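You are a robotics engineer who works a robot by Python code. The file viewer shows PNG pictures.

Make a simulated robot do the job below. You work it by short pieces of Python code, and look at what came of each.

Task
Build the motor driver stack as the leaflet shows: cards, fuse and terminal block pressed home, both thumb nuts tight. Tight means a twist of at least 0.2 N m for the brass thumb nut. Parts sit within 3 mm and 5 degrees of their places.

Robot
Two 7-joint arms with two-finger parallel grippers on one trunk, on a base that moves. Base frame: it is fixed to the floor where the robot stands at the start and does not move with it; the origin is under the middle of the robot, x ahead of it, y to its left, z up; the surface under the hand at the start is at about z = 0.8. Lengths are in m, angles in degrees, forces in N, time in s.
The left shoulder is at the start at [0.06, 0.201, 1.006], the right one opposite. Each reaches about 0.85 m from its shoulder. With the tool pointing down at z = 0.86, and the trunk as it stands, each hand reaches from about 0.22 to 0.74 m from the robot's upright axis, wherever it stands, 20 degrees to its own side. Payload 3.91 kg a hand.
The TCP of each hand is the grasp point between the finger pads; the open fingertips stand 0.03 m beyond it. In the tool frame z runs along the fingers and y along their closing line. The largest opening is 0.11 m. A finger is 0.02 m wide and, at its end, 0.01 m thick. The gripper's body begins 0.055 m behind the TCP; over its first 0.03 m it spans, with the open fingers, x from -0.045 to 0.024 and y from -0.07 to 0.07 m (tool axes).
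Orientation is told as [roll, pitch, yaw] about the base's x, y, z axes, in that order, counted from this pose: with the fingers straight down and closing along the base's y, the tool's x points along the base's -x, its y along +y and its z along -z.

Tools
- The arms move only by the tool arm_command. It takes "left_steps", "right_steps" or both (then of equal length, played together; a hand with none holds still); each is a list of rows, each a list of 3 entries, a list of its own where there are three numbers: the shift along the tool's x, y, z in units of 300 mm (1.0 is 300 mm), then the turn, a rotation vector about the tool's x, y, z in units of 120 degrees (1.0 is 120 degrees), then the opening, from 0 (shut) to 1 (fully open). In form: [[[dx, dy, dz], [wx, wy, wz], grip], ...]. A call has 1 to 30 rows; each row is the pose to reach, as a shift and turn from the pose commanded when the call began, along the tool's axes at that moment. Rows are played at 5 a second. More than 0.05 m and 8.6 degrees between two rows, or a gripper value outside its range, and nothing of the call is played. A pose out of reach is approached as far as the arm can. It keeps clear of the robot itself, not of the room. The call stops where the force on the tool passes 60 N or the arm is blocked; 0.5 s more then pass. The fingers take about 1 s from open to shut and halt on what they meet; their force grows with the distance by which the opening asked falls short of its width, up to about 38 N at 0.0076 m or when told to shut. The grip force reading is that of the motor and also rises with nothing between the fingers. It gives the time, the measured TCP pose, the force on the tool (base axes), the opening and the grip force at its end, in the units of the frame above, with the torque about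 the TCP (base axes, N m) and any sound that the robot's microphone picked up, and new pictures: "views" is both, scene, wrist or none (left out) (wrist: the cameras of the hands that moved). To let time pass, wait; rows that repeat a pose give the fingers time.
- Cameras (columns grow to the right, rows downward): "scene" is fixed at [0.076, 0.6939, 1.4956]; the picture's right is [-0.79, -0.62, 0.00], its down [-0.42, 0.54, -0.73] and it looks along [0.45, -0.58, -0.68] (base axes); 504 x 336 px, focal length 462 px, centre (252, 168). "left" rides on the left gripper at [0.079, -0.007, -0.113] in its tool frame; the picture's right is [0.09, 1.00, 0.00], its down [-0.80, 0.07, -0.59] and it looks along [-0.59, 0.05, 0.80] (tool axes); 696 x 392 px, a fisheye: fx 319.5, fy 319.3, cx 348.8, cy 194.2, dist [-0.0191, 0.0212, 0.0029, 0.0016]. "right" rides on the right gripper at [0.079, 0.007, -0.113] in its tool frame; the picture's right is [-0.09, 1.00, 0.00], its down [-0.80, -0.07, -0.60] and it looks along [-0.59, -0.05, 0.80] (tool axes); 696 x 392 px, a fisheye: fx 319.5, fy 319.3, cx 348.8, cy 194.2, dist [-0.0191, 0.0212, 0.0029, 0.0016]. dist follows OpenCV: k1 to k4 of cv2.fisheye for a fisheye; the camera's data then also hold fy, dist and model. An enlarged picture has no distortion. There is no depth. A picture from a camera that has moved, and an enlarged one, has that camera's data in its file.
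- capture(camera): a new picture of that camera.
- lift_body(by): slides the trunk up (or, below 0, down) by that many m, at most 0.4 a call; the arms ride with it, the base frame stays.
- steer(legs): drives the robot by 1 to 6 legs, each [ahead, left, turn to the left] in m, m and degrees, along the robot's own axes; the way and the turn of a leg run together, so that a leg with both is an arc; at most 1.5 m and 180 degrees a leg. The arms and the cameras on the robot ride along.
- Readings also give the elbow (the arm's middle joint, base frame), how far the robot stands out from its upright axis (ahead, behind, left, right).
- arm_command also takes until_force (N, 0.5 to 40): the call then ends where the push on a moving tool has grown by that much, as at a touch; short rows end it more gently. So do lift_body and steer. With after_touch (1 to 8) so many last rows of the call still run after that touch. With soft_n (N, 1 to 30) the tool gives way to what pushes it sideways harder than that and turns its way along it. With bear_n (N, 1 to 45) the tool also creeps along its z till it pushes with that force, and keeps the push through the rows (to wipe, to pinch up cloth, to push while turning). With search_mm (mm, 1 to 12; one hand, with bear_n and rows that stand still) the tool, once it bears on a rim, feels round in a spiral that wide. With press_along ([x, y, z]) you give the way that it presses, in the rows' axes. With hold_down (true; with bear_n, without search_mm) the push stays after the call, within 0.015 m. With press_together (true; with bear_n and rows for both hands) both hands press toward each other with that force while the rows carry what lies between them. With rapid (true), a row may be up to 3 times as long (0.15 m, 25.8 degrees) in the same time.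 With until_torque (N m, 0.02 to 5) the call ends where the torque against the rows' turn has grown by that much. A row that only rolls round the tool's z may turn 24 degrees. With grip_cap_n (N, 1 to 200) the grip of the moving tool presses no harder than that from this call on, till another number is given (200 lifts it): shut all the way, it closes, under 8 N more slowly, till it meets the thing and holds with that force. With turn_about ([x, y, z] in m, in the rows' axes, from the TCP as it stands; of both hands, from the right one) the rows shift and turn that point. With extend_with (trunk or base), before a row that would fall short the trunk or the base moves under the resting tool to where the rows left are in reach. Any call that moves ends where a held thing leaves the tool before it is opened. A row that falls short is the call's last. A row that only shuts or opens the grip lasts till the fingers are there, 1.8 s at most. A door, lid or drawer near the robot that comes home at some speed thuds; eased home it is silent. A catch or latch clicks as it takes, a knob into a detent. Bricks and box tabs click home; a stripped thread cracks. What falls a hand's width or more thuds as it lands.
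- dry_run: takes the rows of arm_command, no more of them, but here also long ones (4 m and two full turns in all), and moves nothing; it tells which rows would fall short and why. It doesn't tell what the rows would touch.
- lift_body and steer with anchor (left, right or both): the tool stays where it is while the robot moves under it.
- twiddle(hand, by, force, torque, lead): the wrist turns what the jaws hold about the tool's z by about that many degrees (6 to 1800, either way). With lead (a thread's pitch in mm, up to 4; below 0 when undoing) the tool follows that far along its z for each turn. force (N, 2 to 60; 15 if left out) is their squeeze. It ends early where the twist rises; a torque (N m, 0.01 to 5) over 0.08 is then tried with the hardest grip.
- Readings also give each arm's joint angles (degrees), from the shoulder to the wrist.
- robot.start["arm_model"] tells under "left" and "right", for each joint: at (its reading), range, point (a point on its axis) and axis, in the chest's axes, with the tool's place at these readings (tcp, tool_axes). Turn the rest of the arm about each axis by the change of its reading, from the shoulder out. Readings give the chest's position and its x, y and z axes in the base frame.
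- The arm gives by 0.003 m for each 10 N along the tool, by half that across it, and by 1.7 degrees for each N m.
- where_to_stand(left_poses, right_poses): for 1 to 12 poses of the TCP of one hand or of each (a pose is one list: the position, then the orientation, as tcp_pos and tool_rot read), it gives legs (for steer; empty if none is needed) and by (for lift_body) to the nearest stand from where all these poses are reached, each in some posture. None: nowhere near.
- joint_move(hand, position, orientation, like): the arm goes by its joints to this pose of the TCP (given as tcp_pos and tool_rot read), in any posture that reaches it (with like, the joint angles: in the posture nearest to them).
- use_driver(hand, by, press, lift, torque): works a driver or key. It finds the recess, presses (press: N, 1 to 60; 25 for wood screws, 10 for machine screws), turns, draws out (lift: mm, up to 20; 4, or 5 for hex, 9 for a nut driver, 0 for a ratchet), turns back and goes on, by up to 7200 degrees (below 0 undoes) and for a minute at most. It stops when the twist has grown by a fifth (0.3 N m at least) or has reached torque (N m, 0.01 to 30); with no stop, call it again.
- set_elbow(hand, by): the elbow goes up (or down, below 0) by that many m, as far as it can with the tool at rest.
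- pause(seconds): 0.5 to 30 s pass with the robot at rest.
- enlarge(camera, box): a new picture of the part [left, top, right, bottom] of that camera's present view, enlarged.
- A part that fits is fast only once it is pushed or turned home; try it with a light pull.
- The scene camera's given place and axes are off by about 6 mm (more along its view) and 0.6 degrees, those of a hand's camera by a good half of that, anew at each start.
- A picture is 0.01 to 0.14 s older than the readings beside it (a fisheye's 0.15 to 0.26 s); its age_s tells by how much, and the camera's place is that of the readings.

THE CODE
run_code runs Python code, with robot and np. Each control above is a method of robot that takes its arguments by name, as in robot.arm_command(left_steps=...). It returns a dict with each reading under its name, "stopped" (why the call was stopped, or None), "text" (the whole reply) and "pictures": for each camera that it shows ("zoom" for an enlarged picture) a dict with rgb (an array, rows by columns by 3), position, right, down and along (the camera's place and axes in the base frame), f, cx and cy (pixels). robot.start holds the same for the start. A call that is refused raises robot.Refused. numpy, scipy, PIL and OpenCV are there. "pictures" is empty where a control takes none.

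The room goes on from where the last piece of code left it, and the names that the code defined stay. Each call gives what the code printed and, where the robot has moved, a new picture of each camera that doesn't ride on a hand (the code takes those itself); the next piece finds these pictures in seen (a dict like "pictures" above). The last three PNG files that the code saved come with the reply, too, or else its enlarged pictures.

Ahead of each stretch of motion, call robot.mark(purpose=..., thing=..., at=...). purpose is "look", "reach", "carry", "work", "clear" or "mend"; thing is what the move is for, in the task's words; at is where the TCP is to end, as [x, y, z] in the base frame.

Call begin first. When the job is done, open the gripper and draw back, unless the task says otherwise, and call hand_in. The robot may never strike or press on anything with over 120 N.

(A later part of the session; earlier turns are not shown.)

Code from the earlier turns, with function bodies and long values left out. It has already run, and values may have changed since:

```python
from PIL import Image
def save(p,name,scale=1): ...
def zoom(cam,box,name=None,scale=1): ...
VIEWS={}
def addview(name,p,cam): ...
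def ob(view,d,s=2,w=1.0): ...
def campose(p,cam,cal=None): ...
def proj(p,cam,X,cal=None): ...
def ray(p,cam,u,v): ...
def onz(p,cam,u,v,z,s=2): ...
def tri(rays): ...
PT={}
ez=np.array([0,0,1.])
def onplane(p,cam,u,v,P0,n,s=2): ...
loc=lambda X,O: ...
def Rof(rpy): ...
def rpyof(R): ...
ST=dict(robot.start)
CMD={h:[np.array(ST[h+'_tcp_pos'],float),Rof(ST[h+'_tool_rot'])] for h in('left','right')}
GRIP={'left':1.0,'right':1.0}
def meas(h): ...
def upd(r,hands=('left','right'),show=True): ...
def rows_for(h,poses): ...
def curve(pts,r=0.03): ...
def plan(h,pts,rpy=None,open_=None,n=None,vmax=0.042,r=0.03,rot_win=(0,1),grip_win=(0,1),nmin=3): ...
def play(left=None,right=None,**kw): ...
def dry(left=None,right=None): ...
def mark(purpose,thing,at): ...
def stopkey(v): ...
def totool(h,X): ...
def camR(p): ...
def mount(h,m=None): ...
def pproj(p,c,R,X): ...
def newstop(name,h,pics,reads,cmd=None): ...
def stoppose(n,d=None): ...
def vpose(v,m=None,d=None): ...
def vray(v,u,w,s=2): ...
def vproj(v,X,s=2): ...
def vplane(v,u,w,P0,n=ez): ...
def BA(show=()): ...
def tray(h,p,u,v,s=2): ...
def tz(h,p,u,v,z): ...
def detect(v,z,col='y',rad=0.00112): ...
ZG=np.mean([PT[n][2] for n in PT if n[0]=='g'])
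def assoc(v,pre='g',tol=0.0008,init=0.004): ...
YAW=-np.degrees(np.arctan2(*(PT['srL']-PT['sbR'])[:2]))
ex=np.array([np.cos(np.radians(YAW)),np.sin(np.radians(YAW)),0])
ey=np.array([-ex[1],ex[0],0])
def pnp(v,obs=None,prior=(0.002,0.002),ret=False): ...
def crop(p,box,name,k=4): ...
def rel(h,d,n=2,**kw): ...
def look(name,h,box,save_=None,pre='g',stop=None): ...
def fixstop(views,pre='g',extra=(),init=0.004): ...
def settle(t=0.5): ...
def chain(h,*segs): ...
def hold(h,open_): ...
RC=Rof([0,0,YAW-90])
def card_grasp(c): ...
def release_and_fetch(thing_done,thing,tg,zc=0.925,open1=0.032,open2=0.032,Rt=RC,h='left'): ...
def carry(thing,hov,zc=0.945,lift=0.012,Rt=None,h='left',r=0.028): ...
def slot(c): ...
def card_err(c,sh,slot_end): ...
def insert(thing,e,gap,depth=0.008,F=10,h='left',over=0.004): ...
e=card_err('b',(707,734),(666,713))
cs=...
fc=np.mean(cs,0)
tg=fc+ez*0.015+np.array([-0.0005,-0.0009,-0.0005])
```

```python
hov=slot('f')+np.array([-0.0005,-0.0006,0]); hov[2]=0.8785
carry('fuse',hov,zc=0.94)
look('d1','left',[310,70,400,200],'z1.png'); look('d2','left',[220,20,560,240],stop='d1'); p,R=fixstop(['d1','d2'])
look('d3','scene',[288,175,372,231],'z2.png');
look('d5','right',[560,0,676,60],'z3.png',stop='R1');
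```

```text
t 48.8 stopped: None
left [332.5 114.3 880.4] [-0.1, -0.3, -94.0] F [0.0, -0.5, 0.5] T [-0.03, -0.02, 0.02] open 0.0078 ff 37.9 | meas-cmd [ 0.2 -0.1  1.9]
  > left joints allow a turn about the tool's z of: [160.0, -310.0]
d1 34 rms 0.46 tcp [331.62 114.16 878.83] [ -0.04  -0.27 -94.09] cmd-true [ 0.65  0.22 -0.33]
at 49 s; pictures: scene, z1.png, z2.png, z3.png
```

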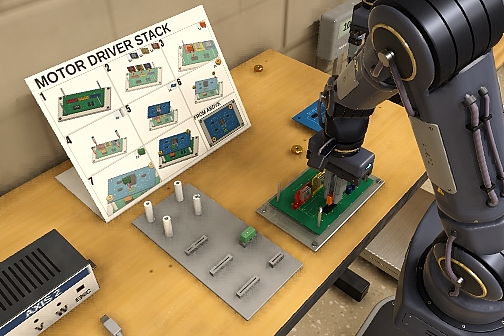

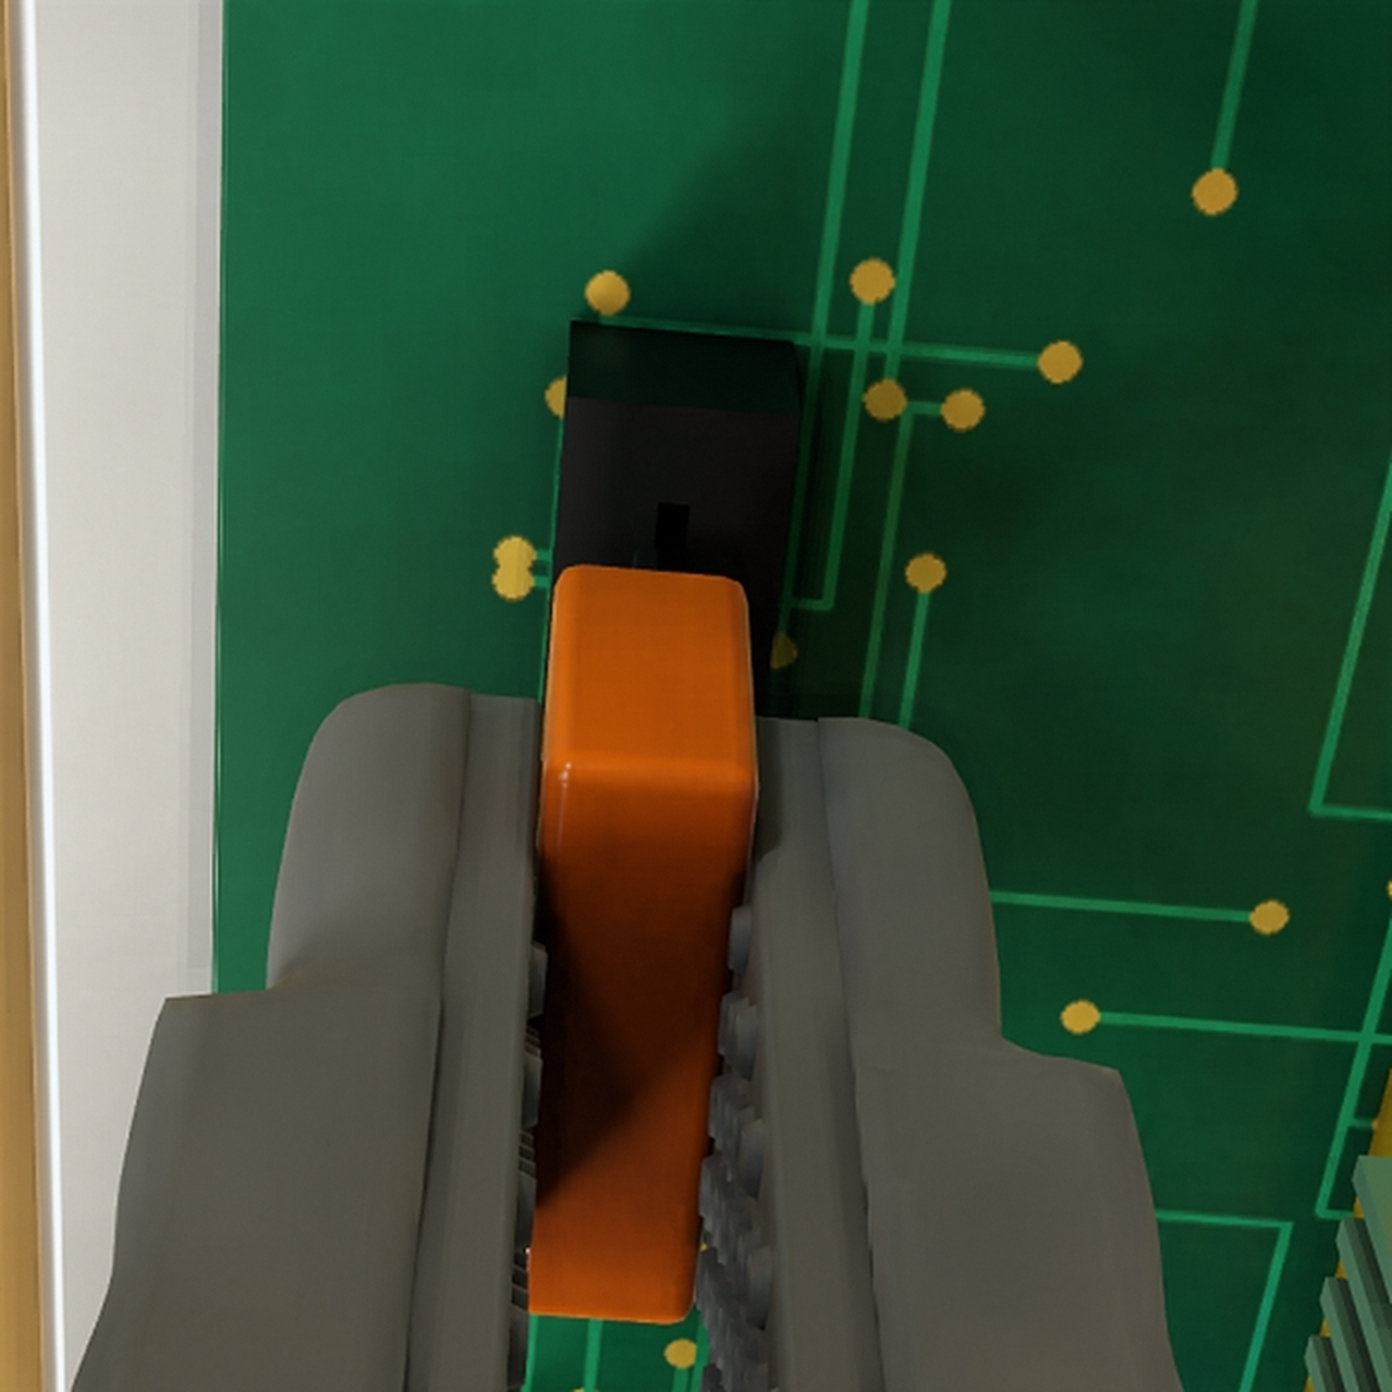

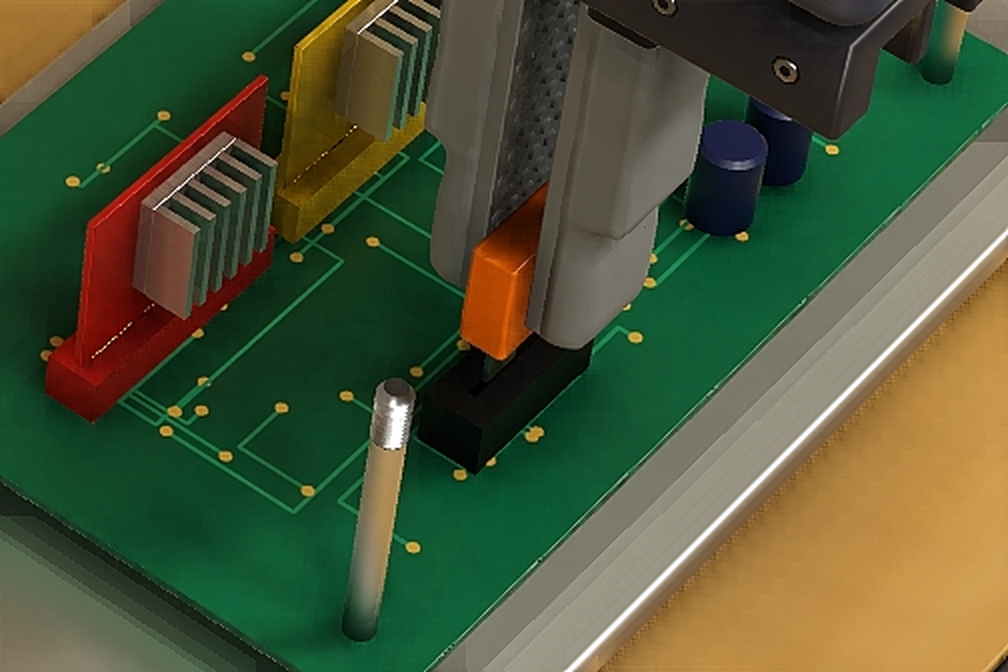

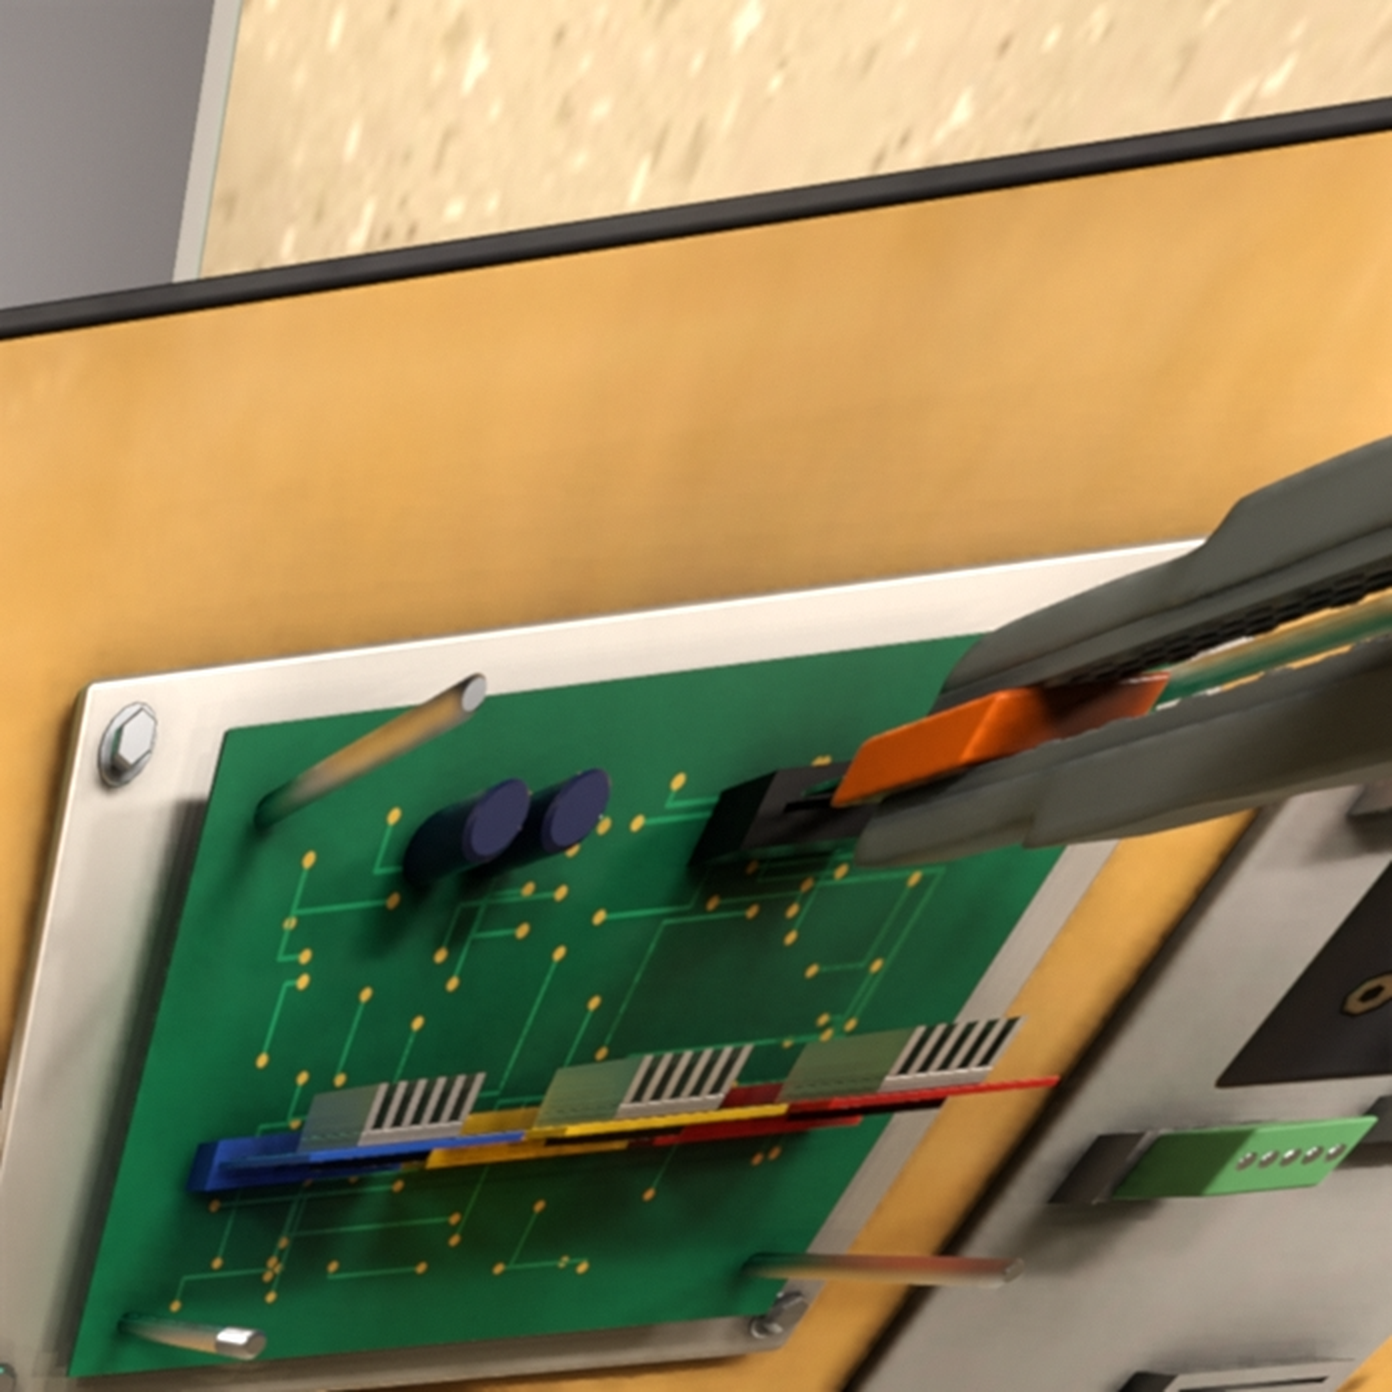

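```python
def cropg(v,box,name,k=8,g=0.5):
    a=VIEWS[v]['p']['rgb'].astype(float)/255; im=Image.fromarray((a**g*255).astype('uint8')).crop([b//2 for b in box]); im.resize((im.width*k,im.height*k),Image.BICUBIC).save(name)
cropg('d1',[540,380,820,620],'z1.png',8)
cropg('d3',[400,220,620,480],'z2.png',8)
```

```text
at 49 s; pictures: z1.png, z2.png
```

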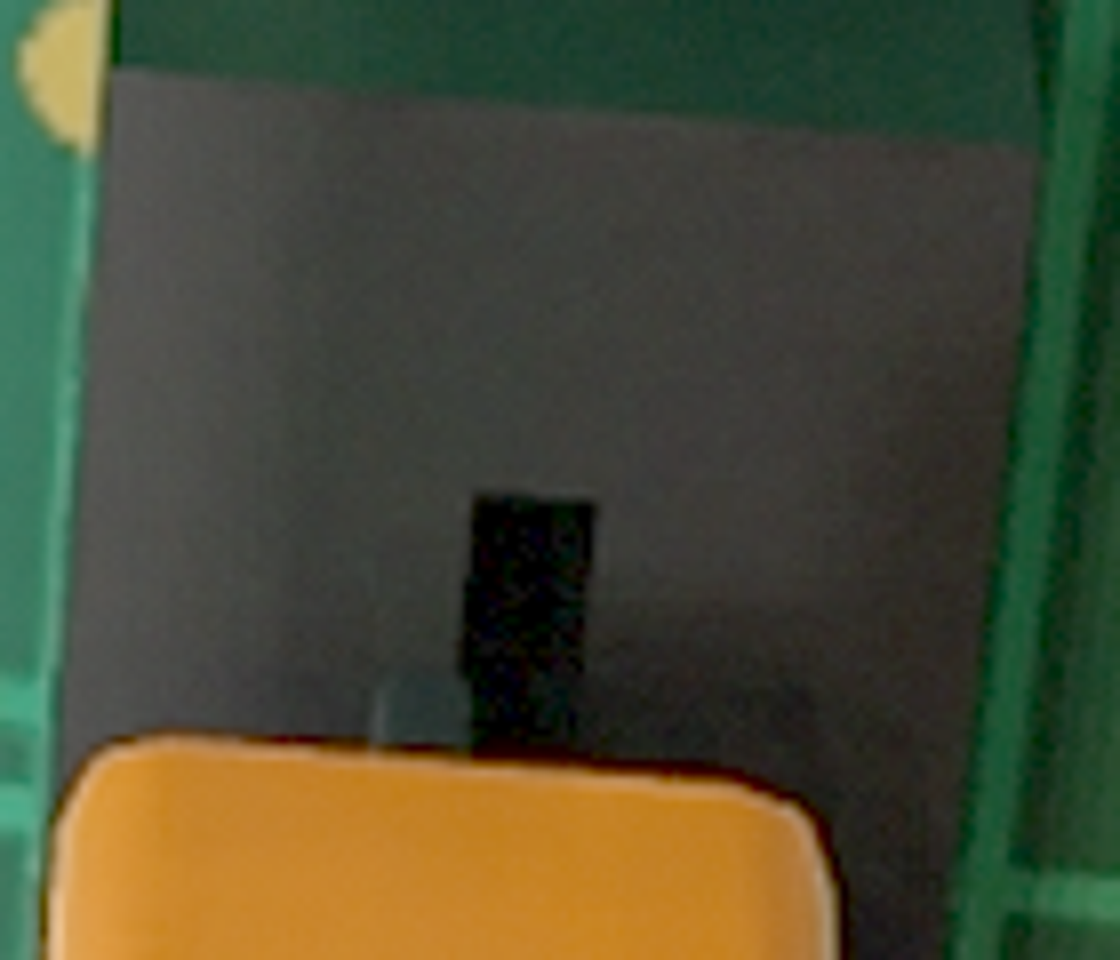

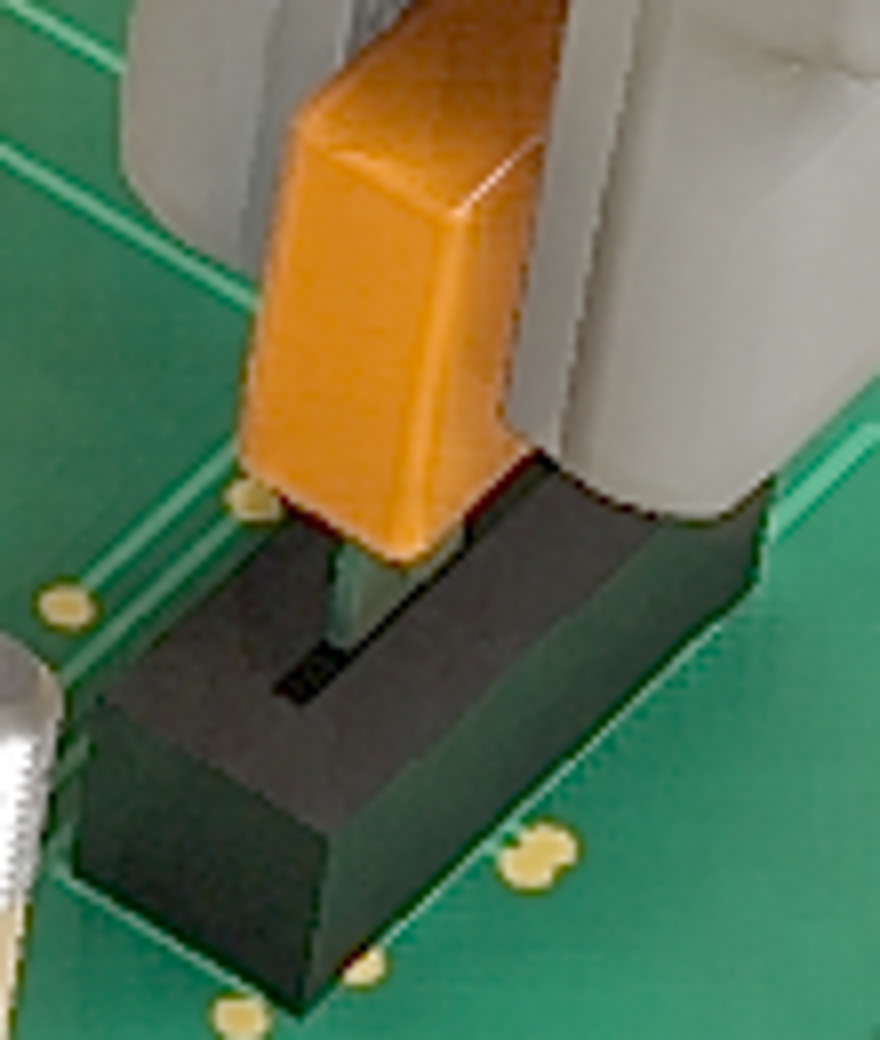

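```python
S=slot('f')
se=vplane('d1',673.7,505,S[2]); print('slot end',loc(se,S),loc(vplane('d3',471.8,394.2,S[2]),S),'width',np.linalg.norm(vplane('d1',659,504,S[2])-vplane('d1',689,506,S[2])))
bt=tri([vray('d1',646.2,548.8),vray('d3',483.8,381.2)]); print('blade',loc(bt,S))
for z in (3,4,5): print(z,loc(vplane('d1',646.2,548.8,S[2]+z/1000),S),loc(vplane('d3',483.8,381.2,S[2]+z/1000),S))
p,R=stoppose('d1')
for dz in (0.0145,0.0155):
    print(dz,[loc(vplane('d1',u,v,p[2]-dz),S) for u,v in [(650,768),(610,1318)]], loc(vplane('d1',650,570,p[2]-dz-0.0195),S))
```

```text
slot end [ 0.  11.1  0. ] [ 0.1 11.   0. ] width 0.001507952555811614
blade [-1.2 10.1  3.3]
3 [-1.2  9.9  3. ] [-1.1  9.9  3. ]
4 [-1.3 10.3  4. ] [-1.5 10.7  4. ]
5 [-1.3 10.8  5. ] [-1.9 11.5  5. ]
0.0145 [array([-1.3, 13.4, 33.7]), array([ -0.6, -14.9,  33.7])] [-1.4 13.6 14.2]
0.0155 [array([-1.3, 12.9, 32.7]), array([ -0.6, -15.6,  32.7])] [-1.3 13.2 13.2]
at 49 s; pictures: none, as the robot has not moved
```

```python
r=insert('fuse',np.array([-0.0012,-0.00075,0]),0.0033,depth=0.010,F=12)
settle(); print(ST['left_mean force'])
look('d1','left',[310,70,400,200]); look('d2','left',[220,20,560,240],stop='d1'); p,R=fixstop(['d1','d2'])
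look('d3','scene',[288,175,372,231]); cropg('d3',[400,220,620,480],'z2.png',6,.6)
```

```text
t 51.7 stopped: stopped in row 9 (left hand): the force on the tool changed by as much as was asked; the commanded pose now lies on the row's line, as far along as the tool got
left [332.5 116.7 868.9] [0.0, -0.4, -94.1] F [-1.1, -2.8, -7.0] T [-0.1, 0.01, -0.01] open 0.0078 ff 38.2 | meas-cmd [0. 0. 0.]
  > left joints allow a turn about the tool's z of: [160.0, -310.0]
  > stopped in row 9 (left hand): the force on the tool changed by as much as was asked; the commanded pose now lies on the row's line, as far along as the tool got
[-0.63, -2.82, -7.06]
d1 32 rms 0.40 tcp [333.02 115.22 867.96] [ -0.09  -0.43 -94.12] cmd-true [-0.52  1.48  0.94]
at 52 s; pictures: scene, z2.png
```

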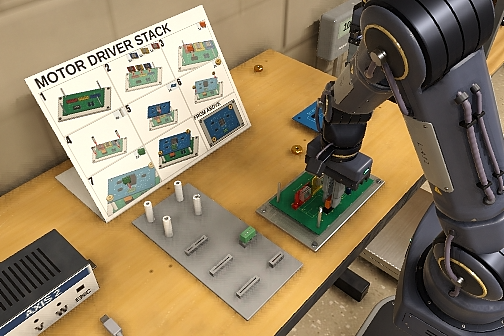

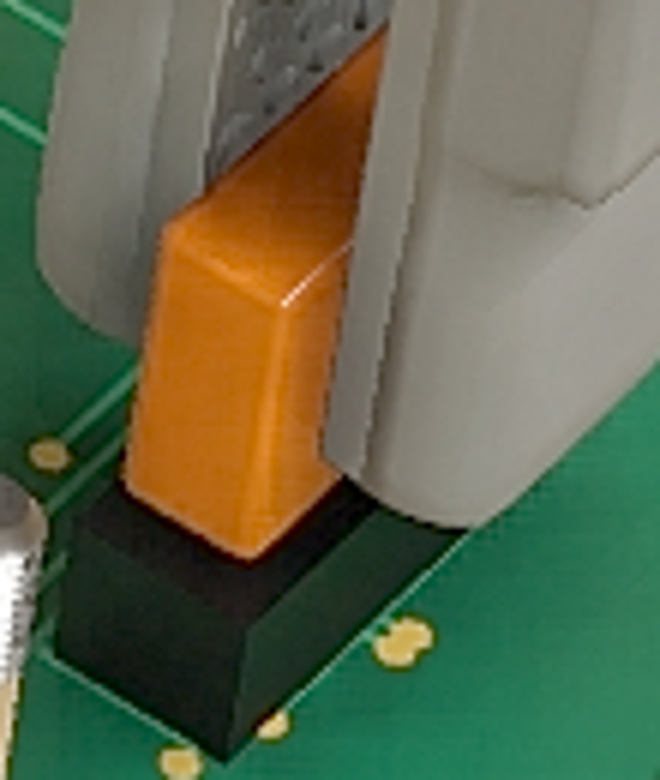

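```python
ptrue=p.copy(); CMD['left']=[p+np.array([0,0.0003,0.002]),R]
p,R=CMD['left']; mark('work','fuse',ptrue-ez*0.0027)
r=play([(p-ey*0.0003-ez*d,R,0.0) for d in np.arange(0.002,0.0121,0.002)],until_force=30)
settle(); print(ST['left_mean force'])
look('d1','left',[310,70,400,200]); look('d2','left',[220,20,560,240],stop='d1'); p,R=fixstop(['d1','d2'])
look('d3','scene',[288,175,372,231]); cropg('d3',[400,220,620,480],'z2.png',6,.6)
```

```text
t 53.7 stopped: None
left [332.8 116.8 865.9] [0.0, -0.3, -94.1] F [-4.7, 0.9, 22.9] T [0.02, 0.16, 0.02] open 0.0078 ff 38.0 | meas-cmd [-0.2  1.6  7.9]
  > left joints allow a turn about the tool's z of: [160.0, -310.0]
  > heard: snap
[-3.95, 0.74, 22.84]
d1 31 rms 0.46 tcp [333.02 115.09 865.67] [ -0.08  -0.28 -94.14] cmd-true [-0.02  0.13 -7.71]
at 54 s; pictures: scene, z2.png
```

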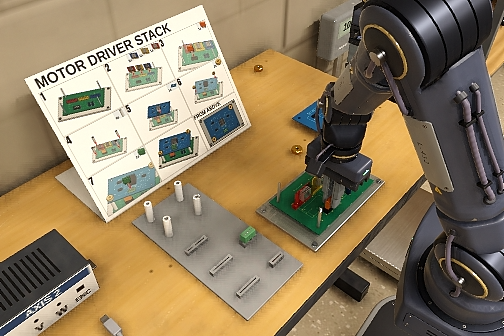

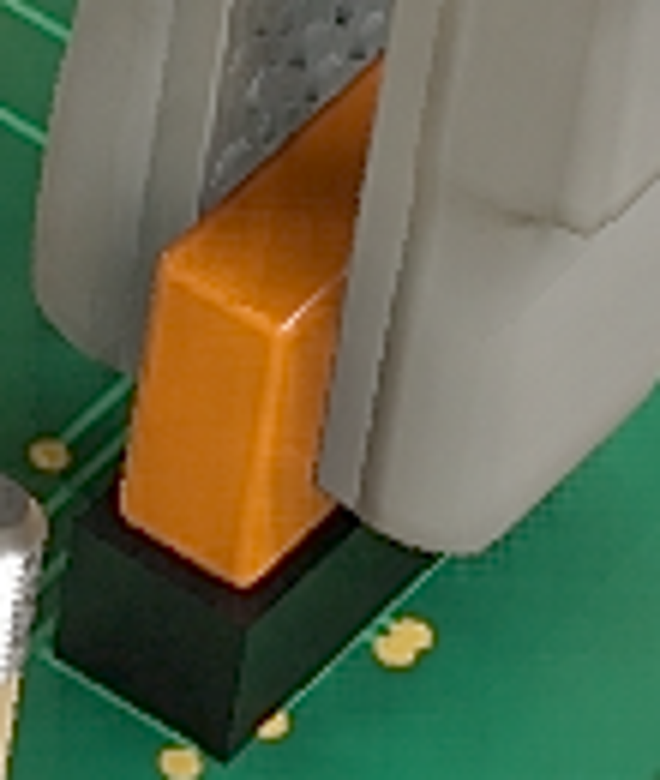

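```python
print('OD',np.linalg.norm(vplane('zl1',433,1044,.852)-vplane('zl1',496,1046,.852)),'ID',np.linalg.norm(vplane('zl1',449,1044,.852)-vplane('zl1',479,1045,.852)))
print('pin',np.linalg.norm(vplane('c2',1018,652,.871)-vplane('c2',1058,652,.871)),np.linalg.norm(vplane('c2',194,586,.873)-vplane('c2',240,592,.873)))
print('tray z',tri([vray('a2',31,948),vray('zr3',974,481)]))
CMD['left'][1]=R  # orientation as seen
def release_and_fetch(thing_done,thing,tg,zc=0.925,open1=0.032,open2=0.032,Rt=RC,h='left',unload=0.0,close=True):
    p=CMD[h][0]+ez*unload; Rn=CMD[h][1]
    mark('clear',thing_done,[p[0],p[1],zc])
    play(**{h:([(p,Rn,GRIP[h])] if unload else [])+[(p,Rn,open1/.11)]})
    mark('reach',thing,tg)
    segs=[lambda:plan(h,[[p[0],p[1],zc+0.008],[tg[0],tg[1],zc+0.008],tg],Rt,open2,r=0.028,rot_win=(.2,.8),grip_win=(.2,.7),vmax=0.038)]
    if close: segs.append(lambda:hold(h,0))
    return play(**{h:chain(h,*segs)})
R=stoppose('d1')[1]; CMD['left'][1]=R
tg=PT['s1']+ez*0.010+np.array([0,-0.0005,0])
r=release_and_fetch('fuse','spacer',tg,open1=0.024,open2=0.032,unload=0.007)
settle()
look('e1','left',[300,70,400,200],'z1.png');
```

```text
OD 0.014001411628925693 ID 0.006665116098692474
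pin 0.004938085861463579 0.005291097508622227
tray z [0.31714683 0.39633525 0.80370495]
t 55.1 stopped: None
left [332.4 116.9 865.4] [-0.1, -0.3, -94.1] F [-0.2, -0.3, -0.2] T [0.0, 0.0, -0.02] open 0.0237 ff 0.1 | meas-cmd [-0.6  1.7  0.4]
  > left joints allow a turn about the tool's z of: [160.0, -310.0]
t 58.9 stopped: None
left [539.1 276.2 862.7] [-0.1, 0.3, -94.2] F [0.3, -0.1, 0.1] T [0.02, -0.01, 0.01] open 0.0128 ff 37.7 | meas-cmd [1.6 1.4 0.6]
  > left joints allow a turn about the tool's z of: [100.0, -310.0]
at 59 s; pictures: scene, z1.png
```

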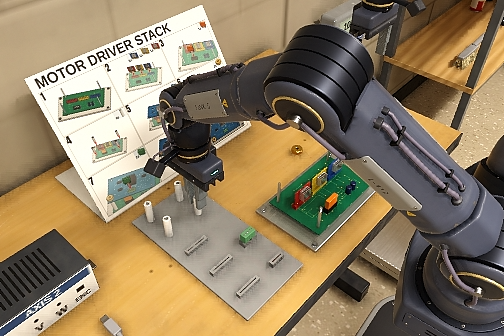

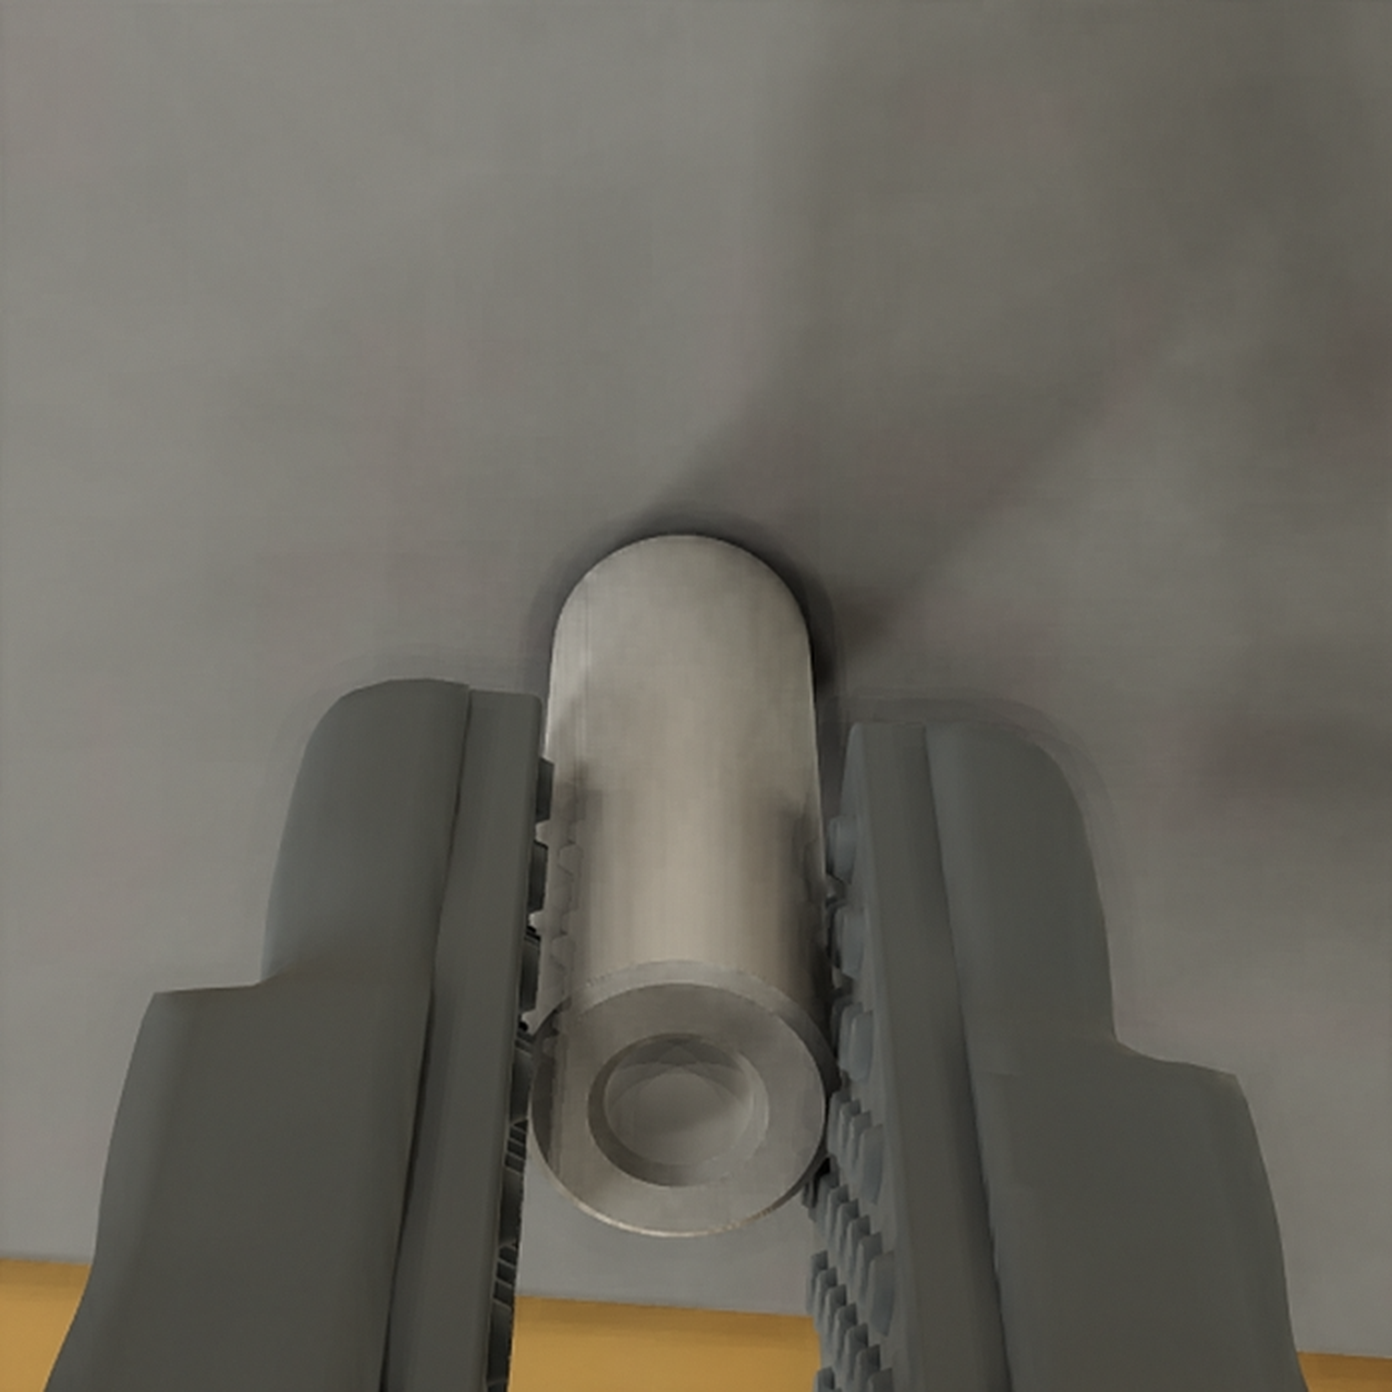

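```python
def spacer_inhand(v,top,near,zt=0.0105):
    p=VIEWS[v]['p']; T=tz('left',p,*top,zt); B=tz('left',p,*near,zt+0.0475)
    B=B-0.007*np.array([1,0,0]); print('top',np.round(T*1000,2),'bottom',np.round(B*1000,2)); return T,B
T,B=spacer_inhand('e1',(678,1110),(688,535))
print(np.linalg.norm(tz('left',VIEWS['e1']['p'],530,1105,.0105)-tz('left',VIEWS['e1']['p'],826,1115,.0105)))
pin=PT['pFR']; hov=pin+ez*(0.058+0.005)-np.array([0.001,0.0005,0])
carry('spacer',hov,zc=0.962,Rt=Rof([0,-0.25,YAW-90]),r=0.022)
look('d1','left',[300,70,400,200],'z1.png'); look('d2','left',[200,0,500,200],'z2.png',stop='d1'); p,R=fixstop(['d1','d2'])
look('d3','scene',[288,115,372,171],'z3.png');
```

```text
top [ 0.12 -0.05 10.5 ] bottom [-0.63 -0.33 58.  ]
0.012712725300387542
t 63.4 stopped: None
left [410.9  -7.4 939.8] [-0.1, -0.3, -94.0] F [0.3, -0.2, -0.1] T [-0.01, 0.0, -0.03] open 0.0128 ff 37.5 | meas-cmd [ 1.  -0.8  1.4]
  > left joints allow a turn about the tool's z of: [150.0, -280.0]
d1 30 rms 0.48 tcp [410.5   -6.84 938.77] [  0.01  -0.34 -94.17] cmd-true [-0.57  0.24 -0.41]
at 64 s; pictures: scene, z1.png, z2.png, z3.png
```

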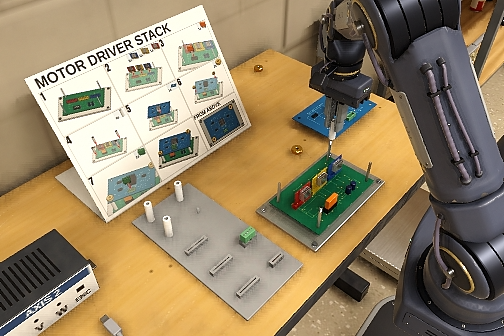

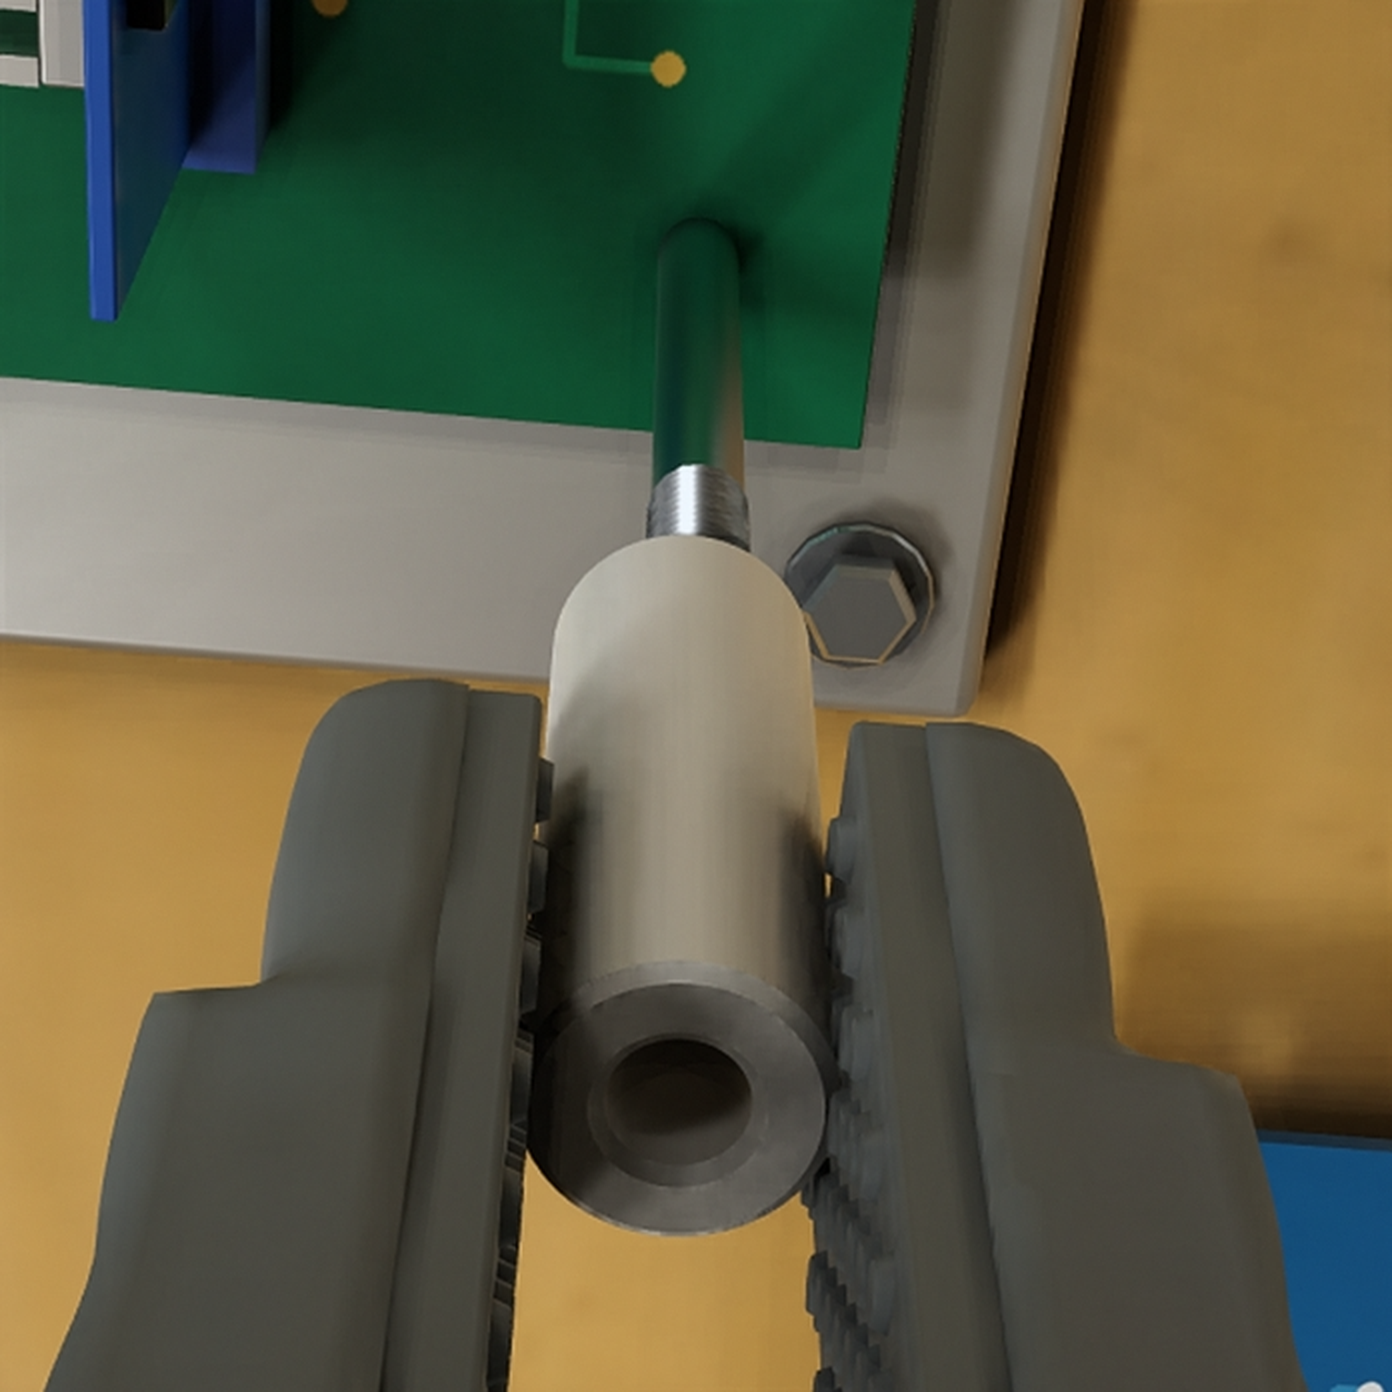

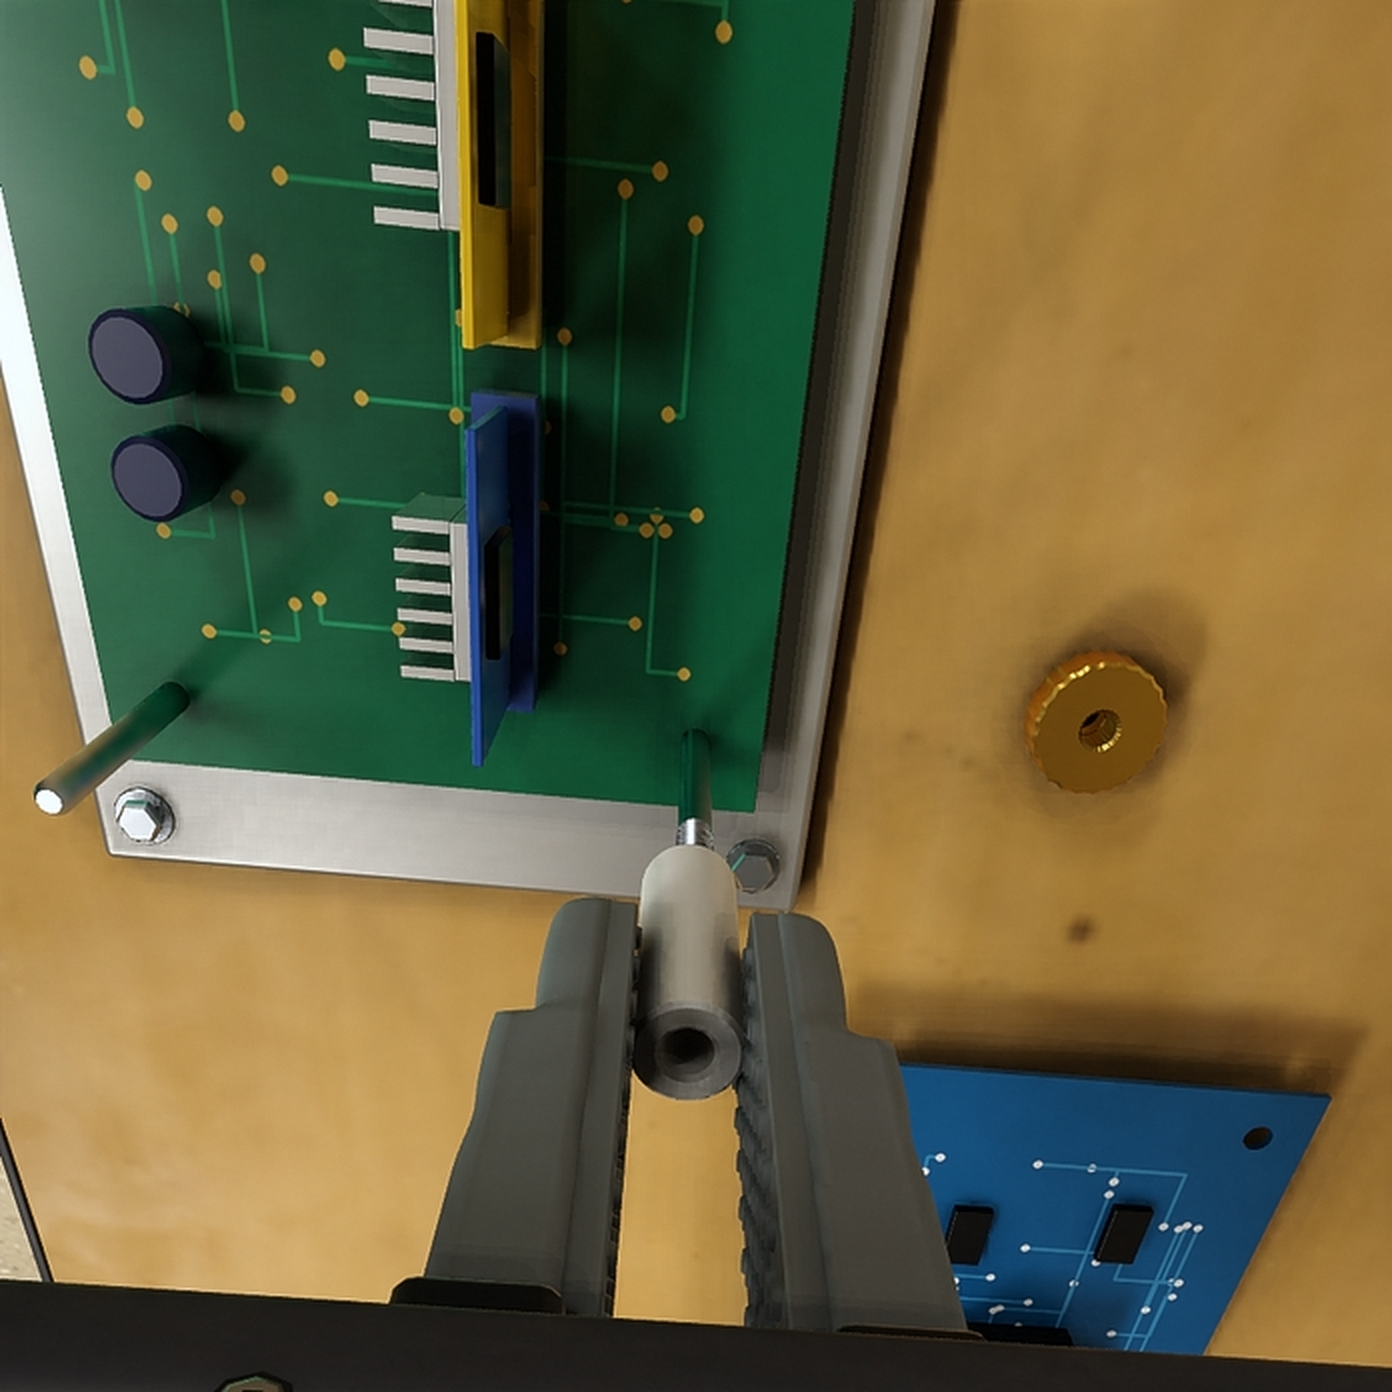

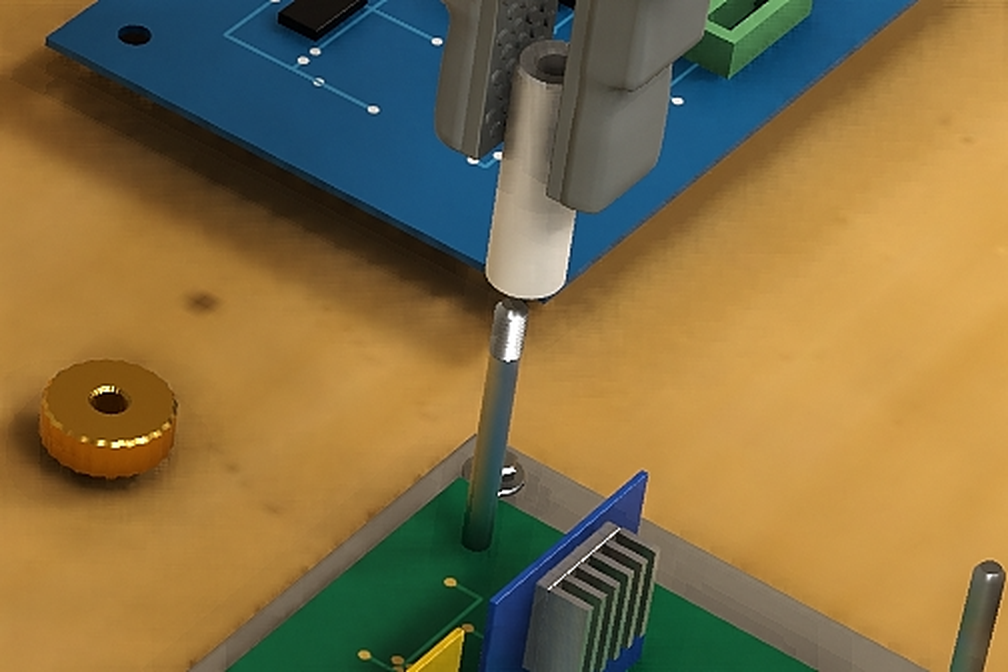

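```python
p,R=stoppose('d1'); pin=PT['pFR']
print('B',loc(p+R@B,pin),'T',loc(p+R@T,pin))
print('pin base',loc(vplane('d1',699,259,ZG),pin),'thread',loc(vplane('d1',698,510,pin,ey),pin))
print('scene bottom',loc(vplane('d3',526,272,p[2]-.058),pin),'top',loc(vplane('d3',549,63,p[2]-.0105),pin),'pin top',loc(vplane('d3',512,306,pin[2]),pin),'base',loc(vplane('d3',476,541,ZG),pin))
print('top tri',loc(tri([vray('d3',549,63),vray('d1',678,1110)]),pin))
Cc=np.mean([PT[n] for n in('pNL','pNR','pFL','pFR')],0); print(Cc,[loc(PT[n],Cc) for n in('pNL','pNR','pFL','pFR')])
```

```text
B [-0.7 -1.7  5.4] T [-0.4 -0.7 52.9]
pin base [  0.2   1.1 -52.2] thread [  0.3   0.  -10.9]
scene bottom [ 0.6 -3.3  5.4] top [ 0.7  0.  52.9] pin top [0.3 0.3 0. ] base [ -1.7   3.4 -52.2]
top tri [-0.1  0.4 53.8]
[0.36823191 0.08222455 0.87372202] [array([-49.1,  84.8,   1.3]), array([-49. , -84.8,  -1.5]), array([49.1, 85. , -1.4]), array([ 49. , -85. ,   1.6])]
at 64 s; pictures: none, as the robot has not moved
```

```python
ZG=np.mean([PT[n][2] for n in PT if n[0]=='g'])
def slide(e,ptrue,thing='spacer'):
    p,R=CMD['left']; q=p-ex*e[0]-ey*e[1]; D=ptrue[2]-(ZG+0.0585)
    mark('carry',thing,q-ez*D)
    ds=[0.002]+list(np.linspace(0.007,D+0.0015,11))
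    r=play([(q-ez*d,R,GRIP['left']) for d in ds],until_force=6)
    return r
r=slide([-0.0004,-0.0003],p)
settle(); print(ST['left_mean force'])
look('d1','left',[300,70,400,200]); look('d2','left',[200,0,500,200],stop='d1'); p,R=fixstop(['d1','d2'])
look('d3','scene',[288,125,372,181],'z3.png');
```

```text
t 66.9 stopped: None
left [411.7  -7.1 876.3] [0.0, 0.0, -94.0] F [2.4, 1.5, 0.7] T [0.04, -0.08, 0.01] open 0.0128 ff 38.2 | meas-cmd [ 1.3 -0.8 -0.1]
  > left joints allow a turn about the tool's z of: [150.0, -280.0]
[1.97, 0.58, 1.3]
d1 22 rms 0.68 tcp [410.78  -6.27 876.76] [  0.19  -0.11 -94.13] cmd-true [-0.43 -0.05 -0.37]
at 67 s; pictures: scene, z3.png
```

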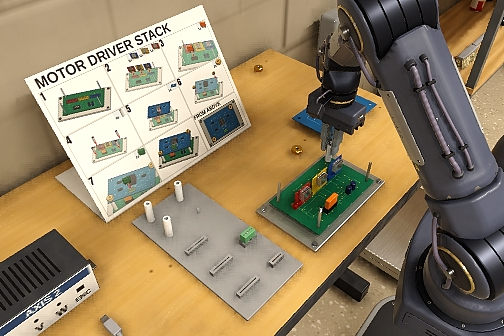

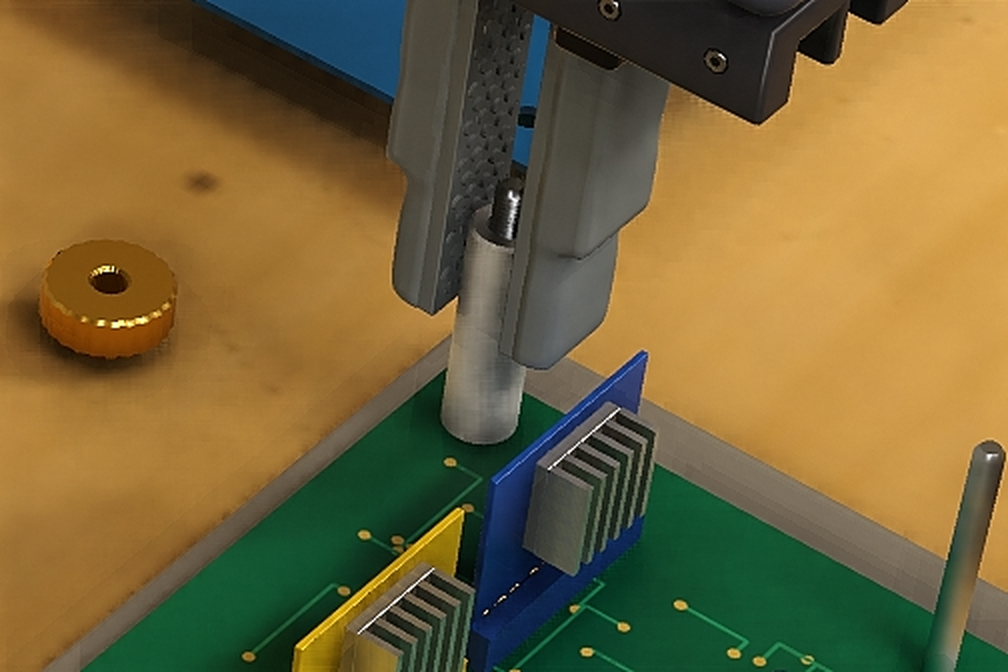

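```python
def next_spacer(s,pinname,box,done='spacer'):
    tg=PT[s]+ez*0.010+np.array([-0.0003,-0.0005,0])
    release_and_fetch(done,'spacer',tg,open1=0.024,open2=0.032,Rt=Rof([0,-0.05,YAW-90]))
    assert 0.0115<ST['left_opening']<0.0145
    hov=PT[pinname]+ez*(0.057+0.004)+np.array([-0.0004,0.0002,0])
    carry('spacer',hov,zc=0.962,r=0.022)
    look('d1','left',[300,70,400,200],'z1.png'); look('d2','left',[200,0,560,200],stop='d1'); p,R=fixstop(['d1','d2'])
    look('d3','scene',box,'z3.png'); return p,R
p,R=next_spacer('s2','pNR',[330,125,414,181])
```

```text
t 68.5 stopped: None
left [411.5  -5.8 877. ] [0.0, 0.0, -94.0] F [0.1, 0.7, -0.4] T [0.0, 0.0, 0.0] open 0.024 ff 0.1 | meas-cmd [1.1 0.5 0.6]
  > left joints allow a turn about the tool's z of: [150.0, -280.0]
t 73.7 stopped: None
left [543.2 351.3 863.4] [-0.1, 0.1, -94.1] F [-0.2, 0.6, -0.4] T [0.06, -0.02, 0.0] open 0.013 ff 37.9 | meas-cmd [0.6 1.7 1.3]
  > left joints allow a turn about the tool's z of: [90.0, -320.0]
t 78.4 stopped: None
left [312.5   1.  933. ] [-0.1, 0.1, -94.1] F [-0.8, 0.5, 0.3] T [-0.01, -0.03, -0.04] open 0.013 ff 38.0 | meas-cmd [-0.4 -0.4 -0.2]
  > left joints allow a turn about the tool's z of: [180.0, -250.0]
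d1 39 rms 0.30 tcp [313.35   1.17 933.34] [ -0.12   0.11 -94.17] cmd-true [-0.47  0.22 -0.1 ]
at 79 s; pictures: scene, z1.png, z3.png
```

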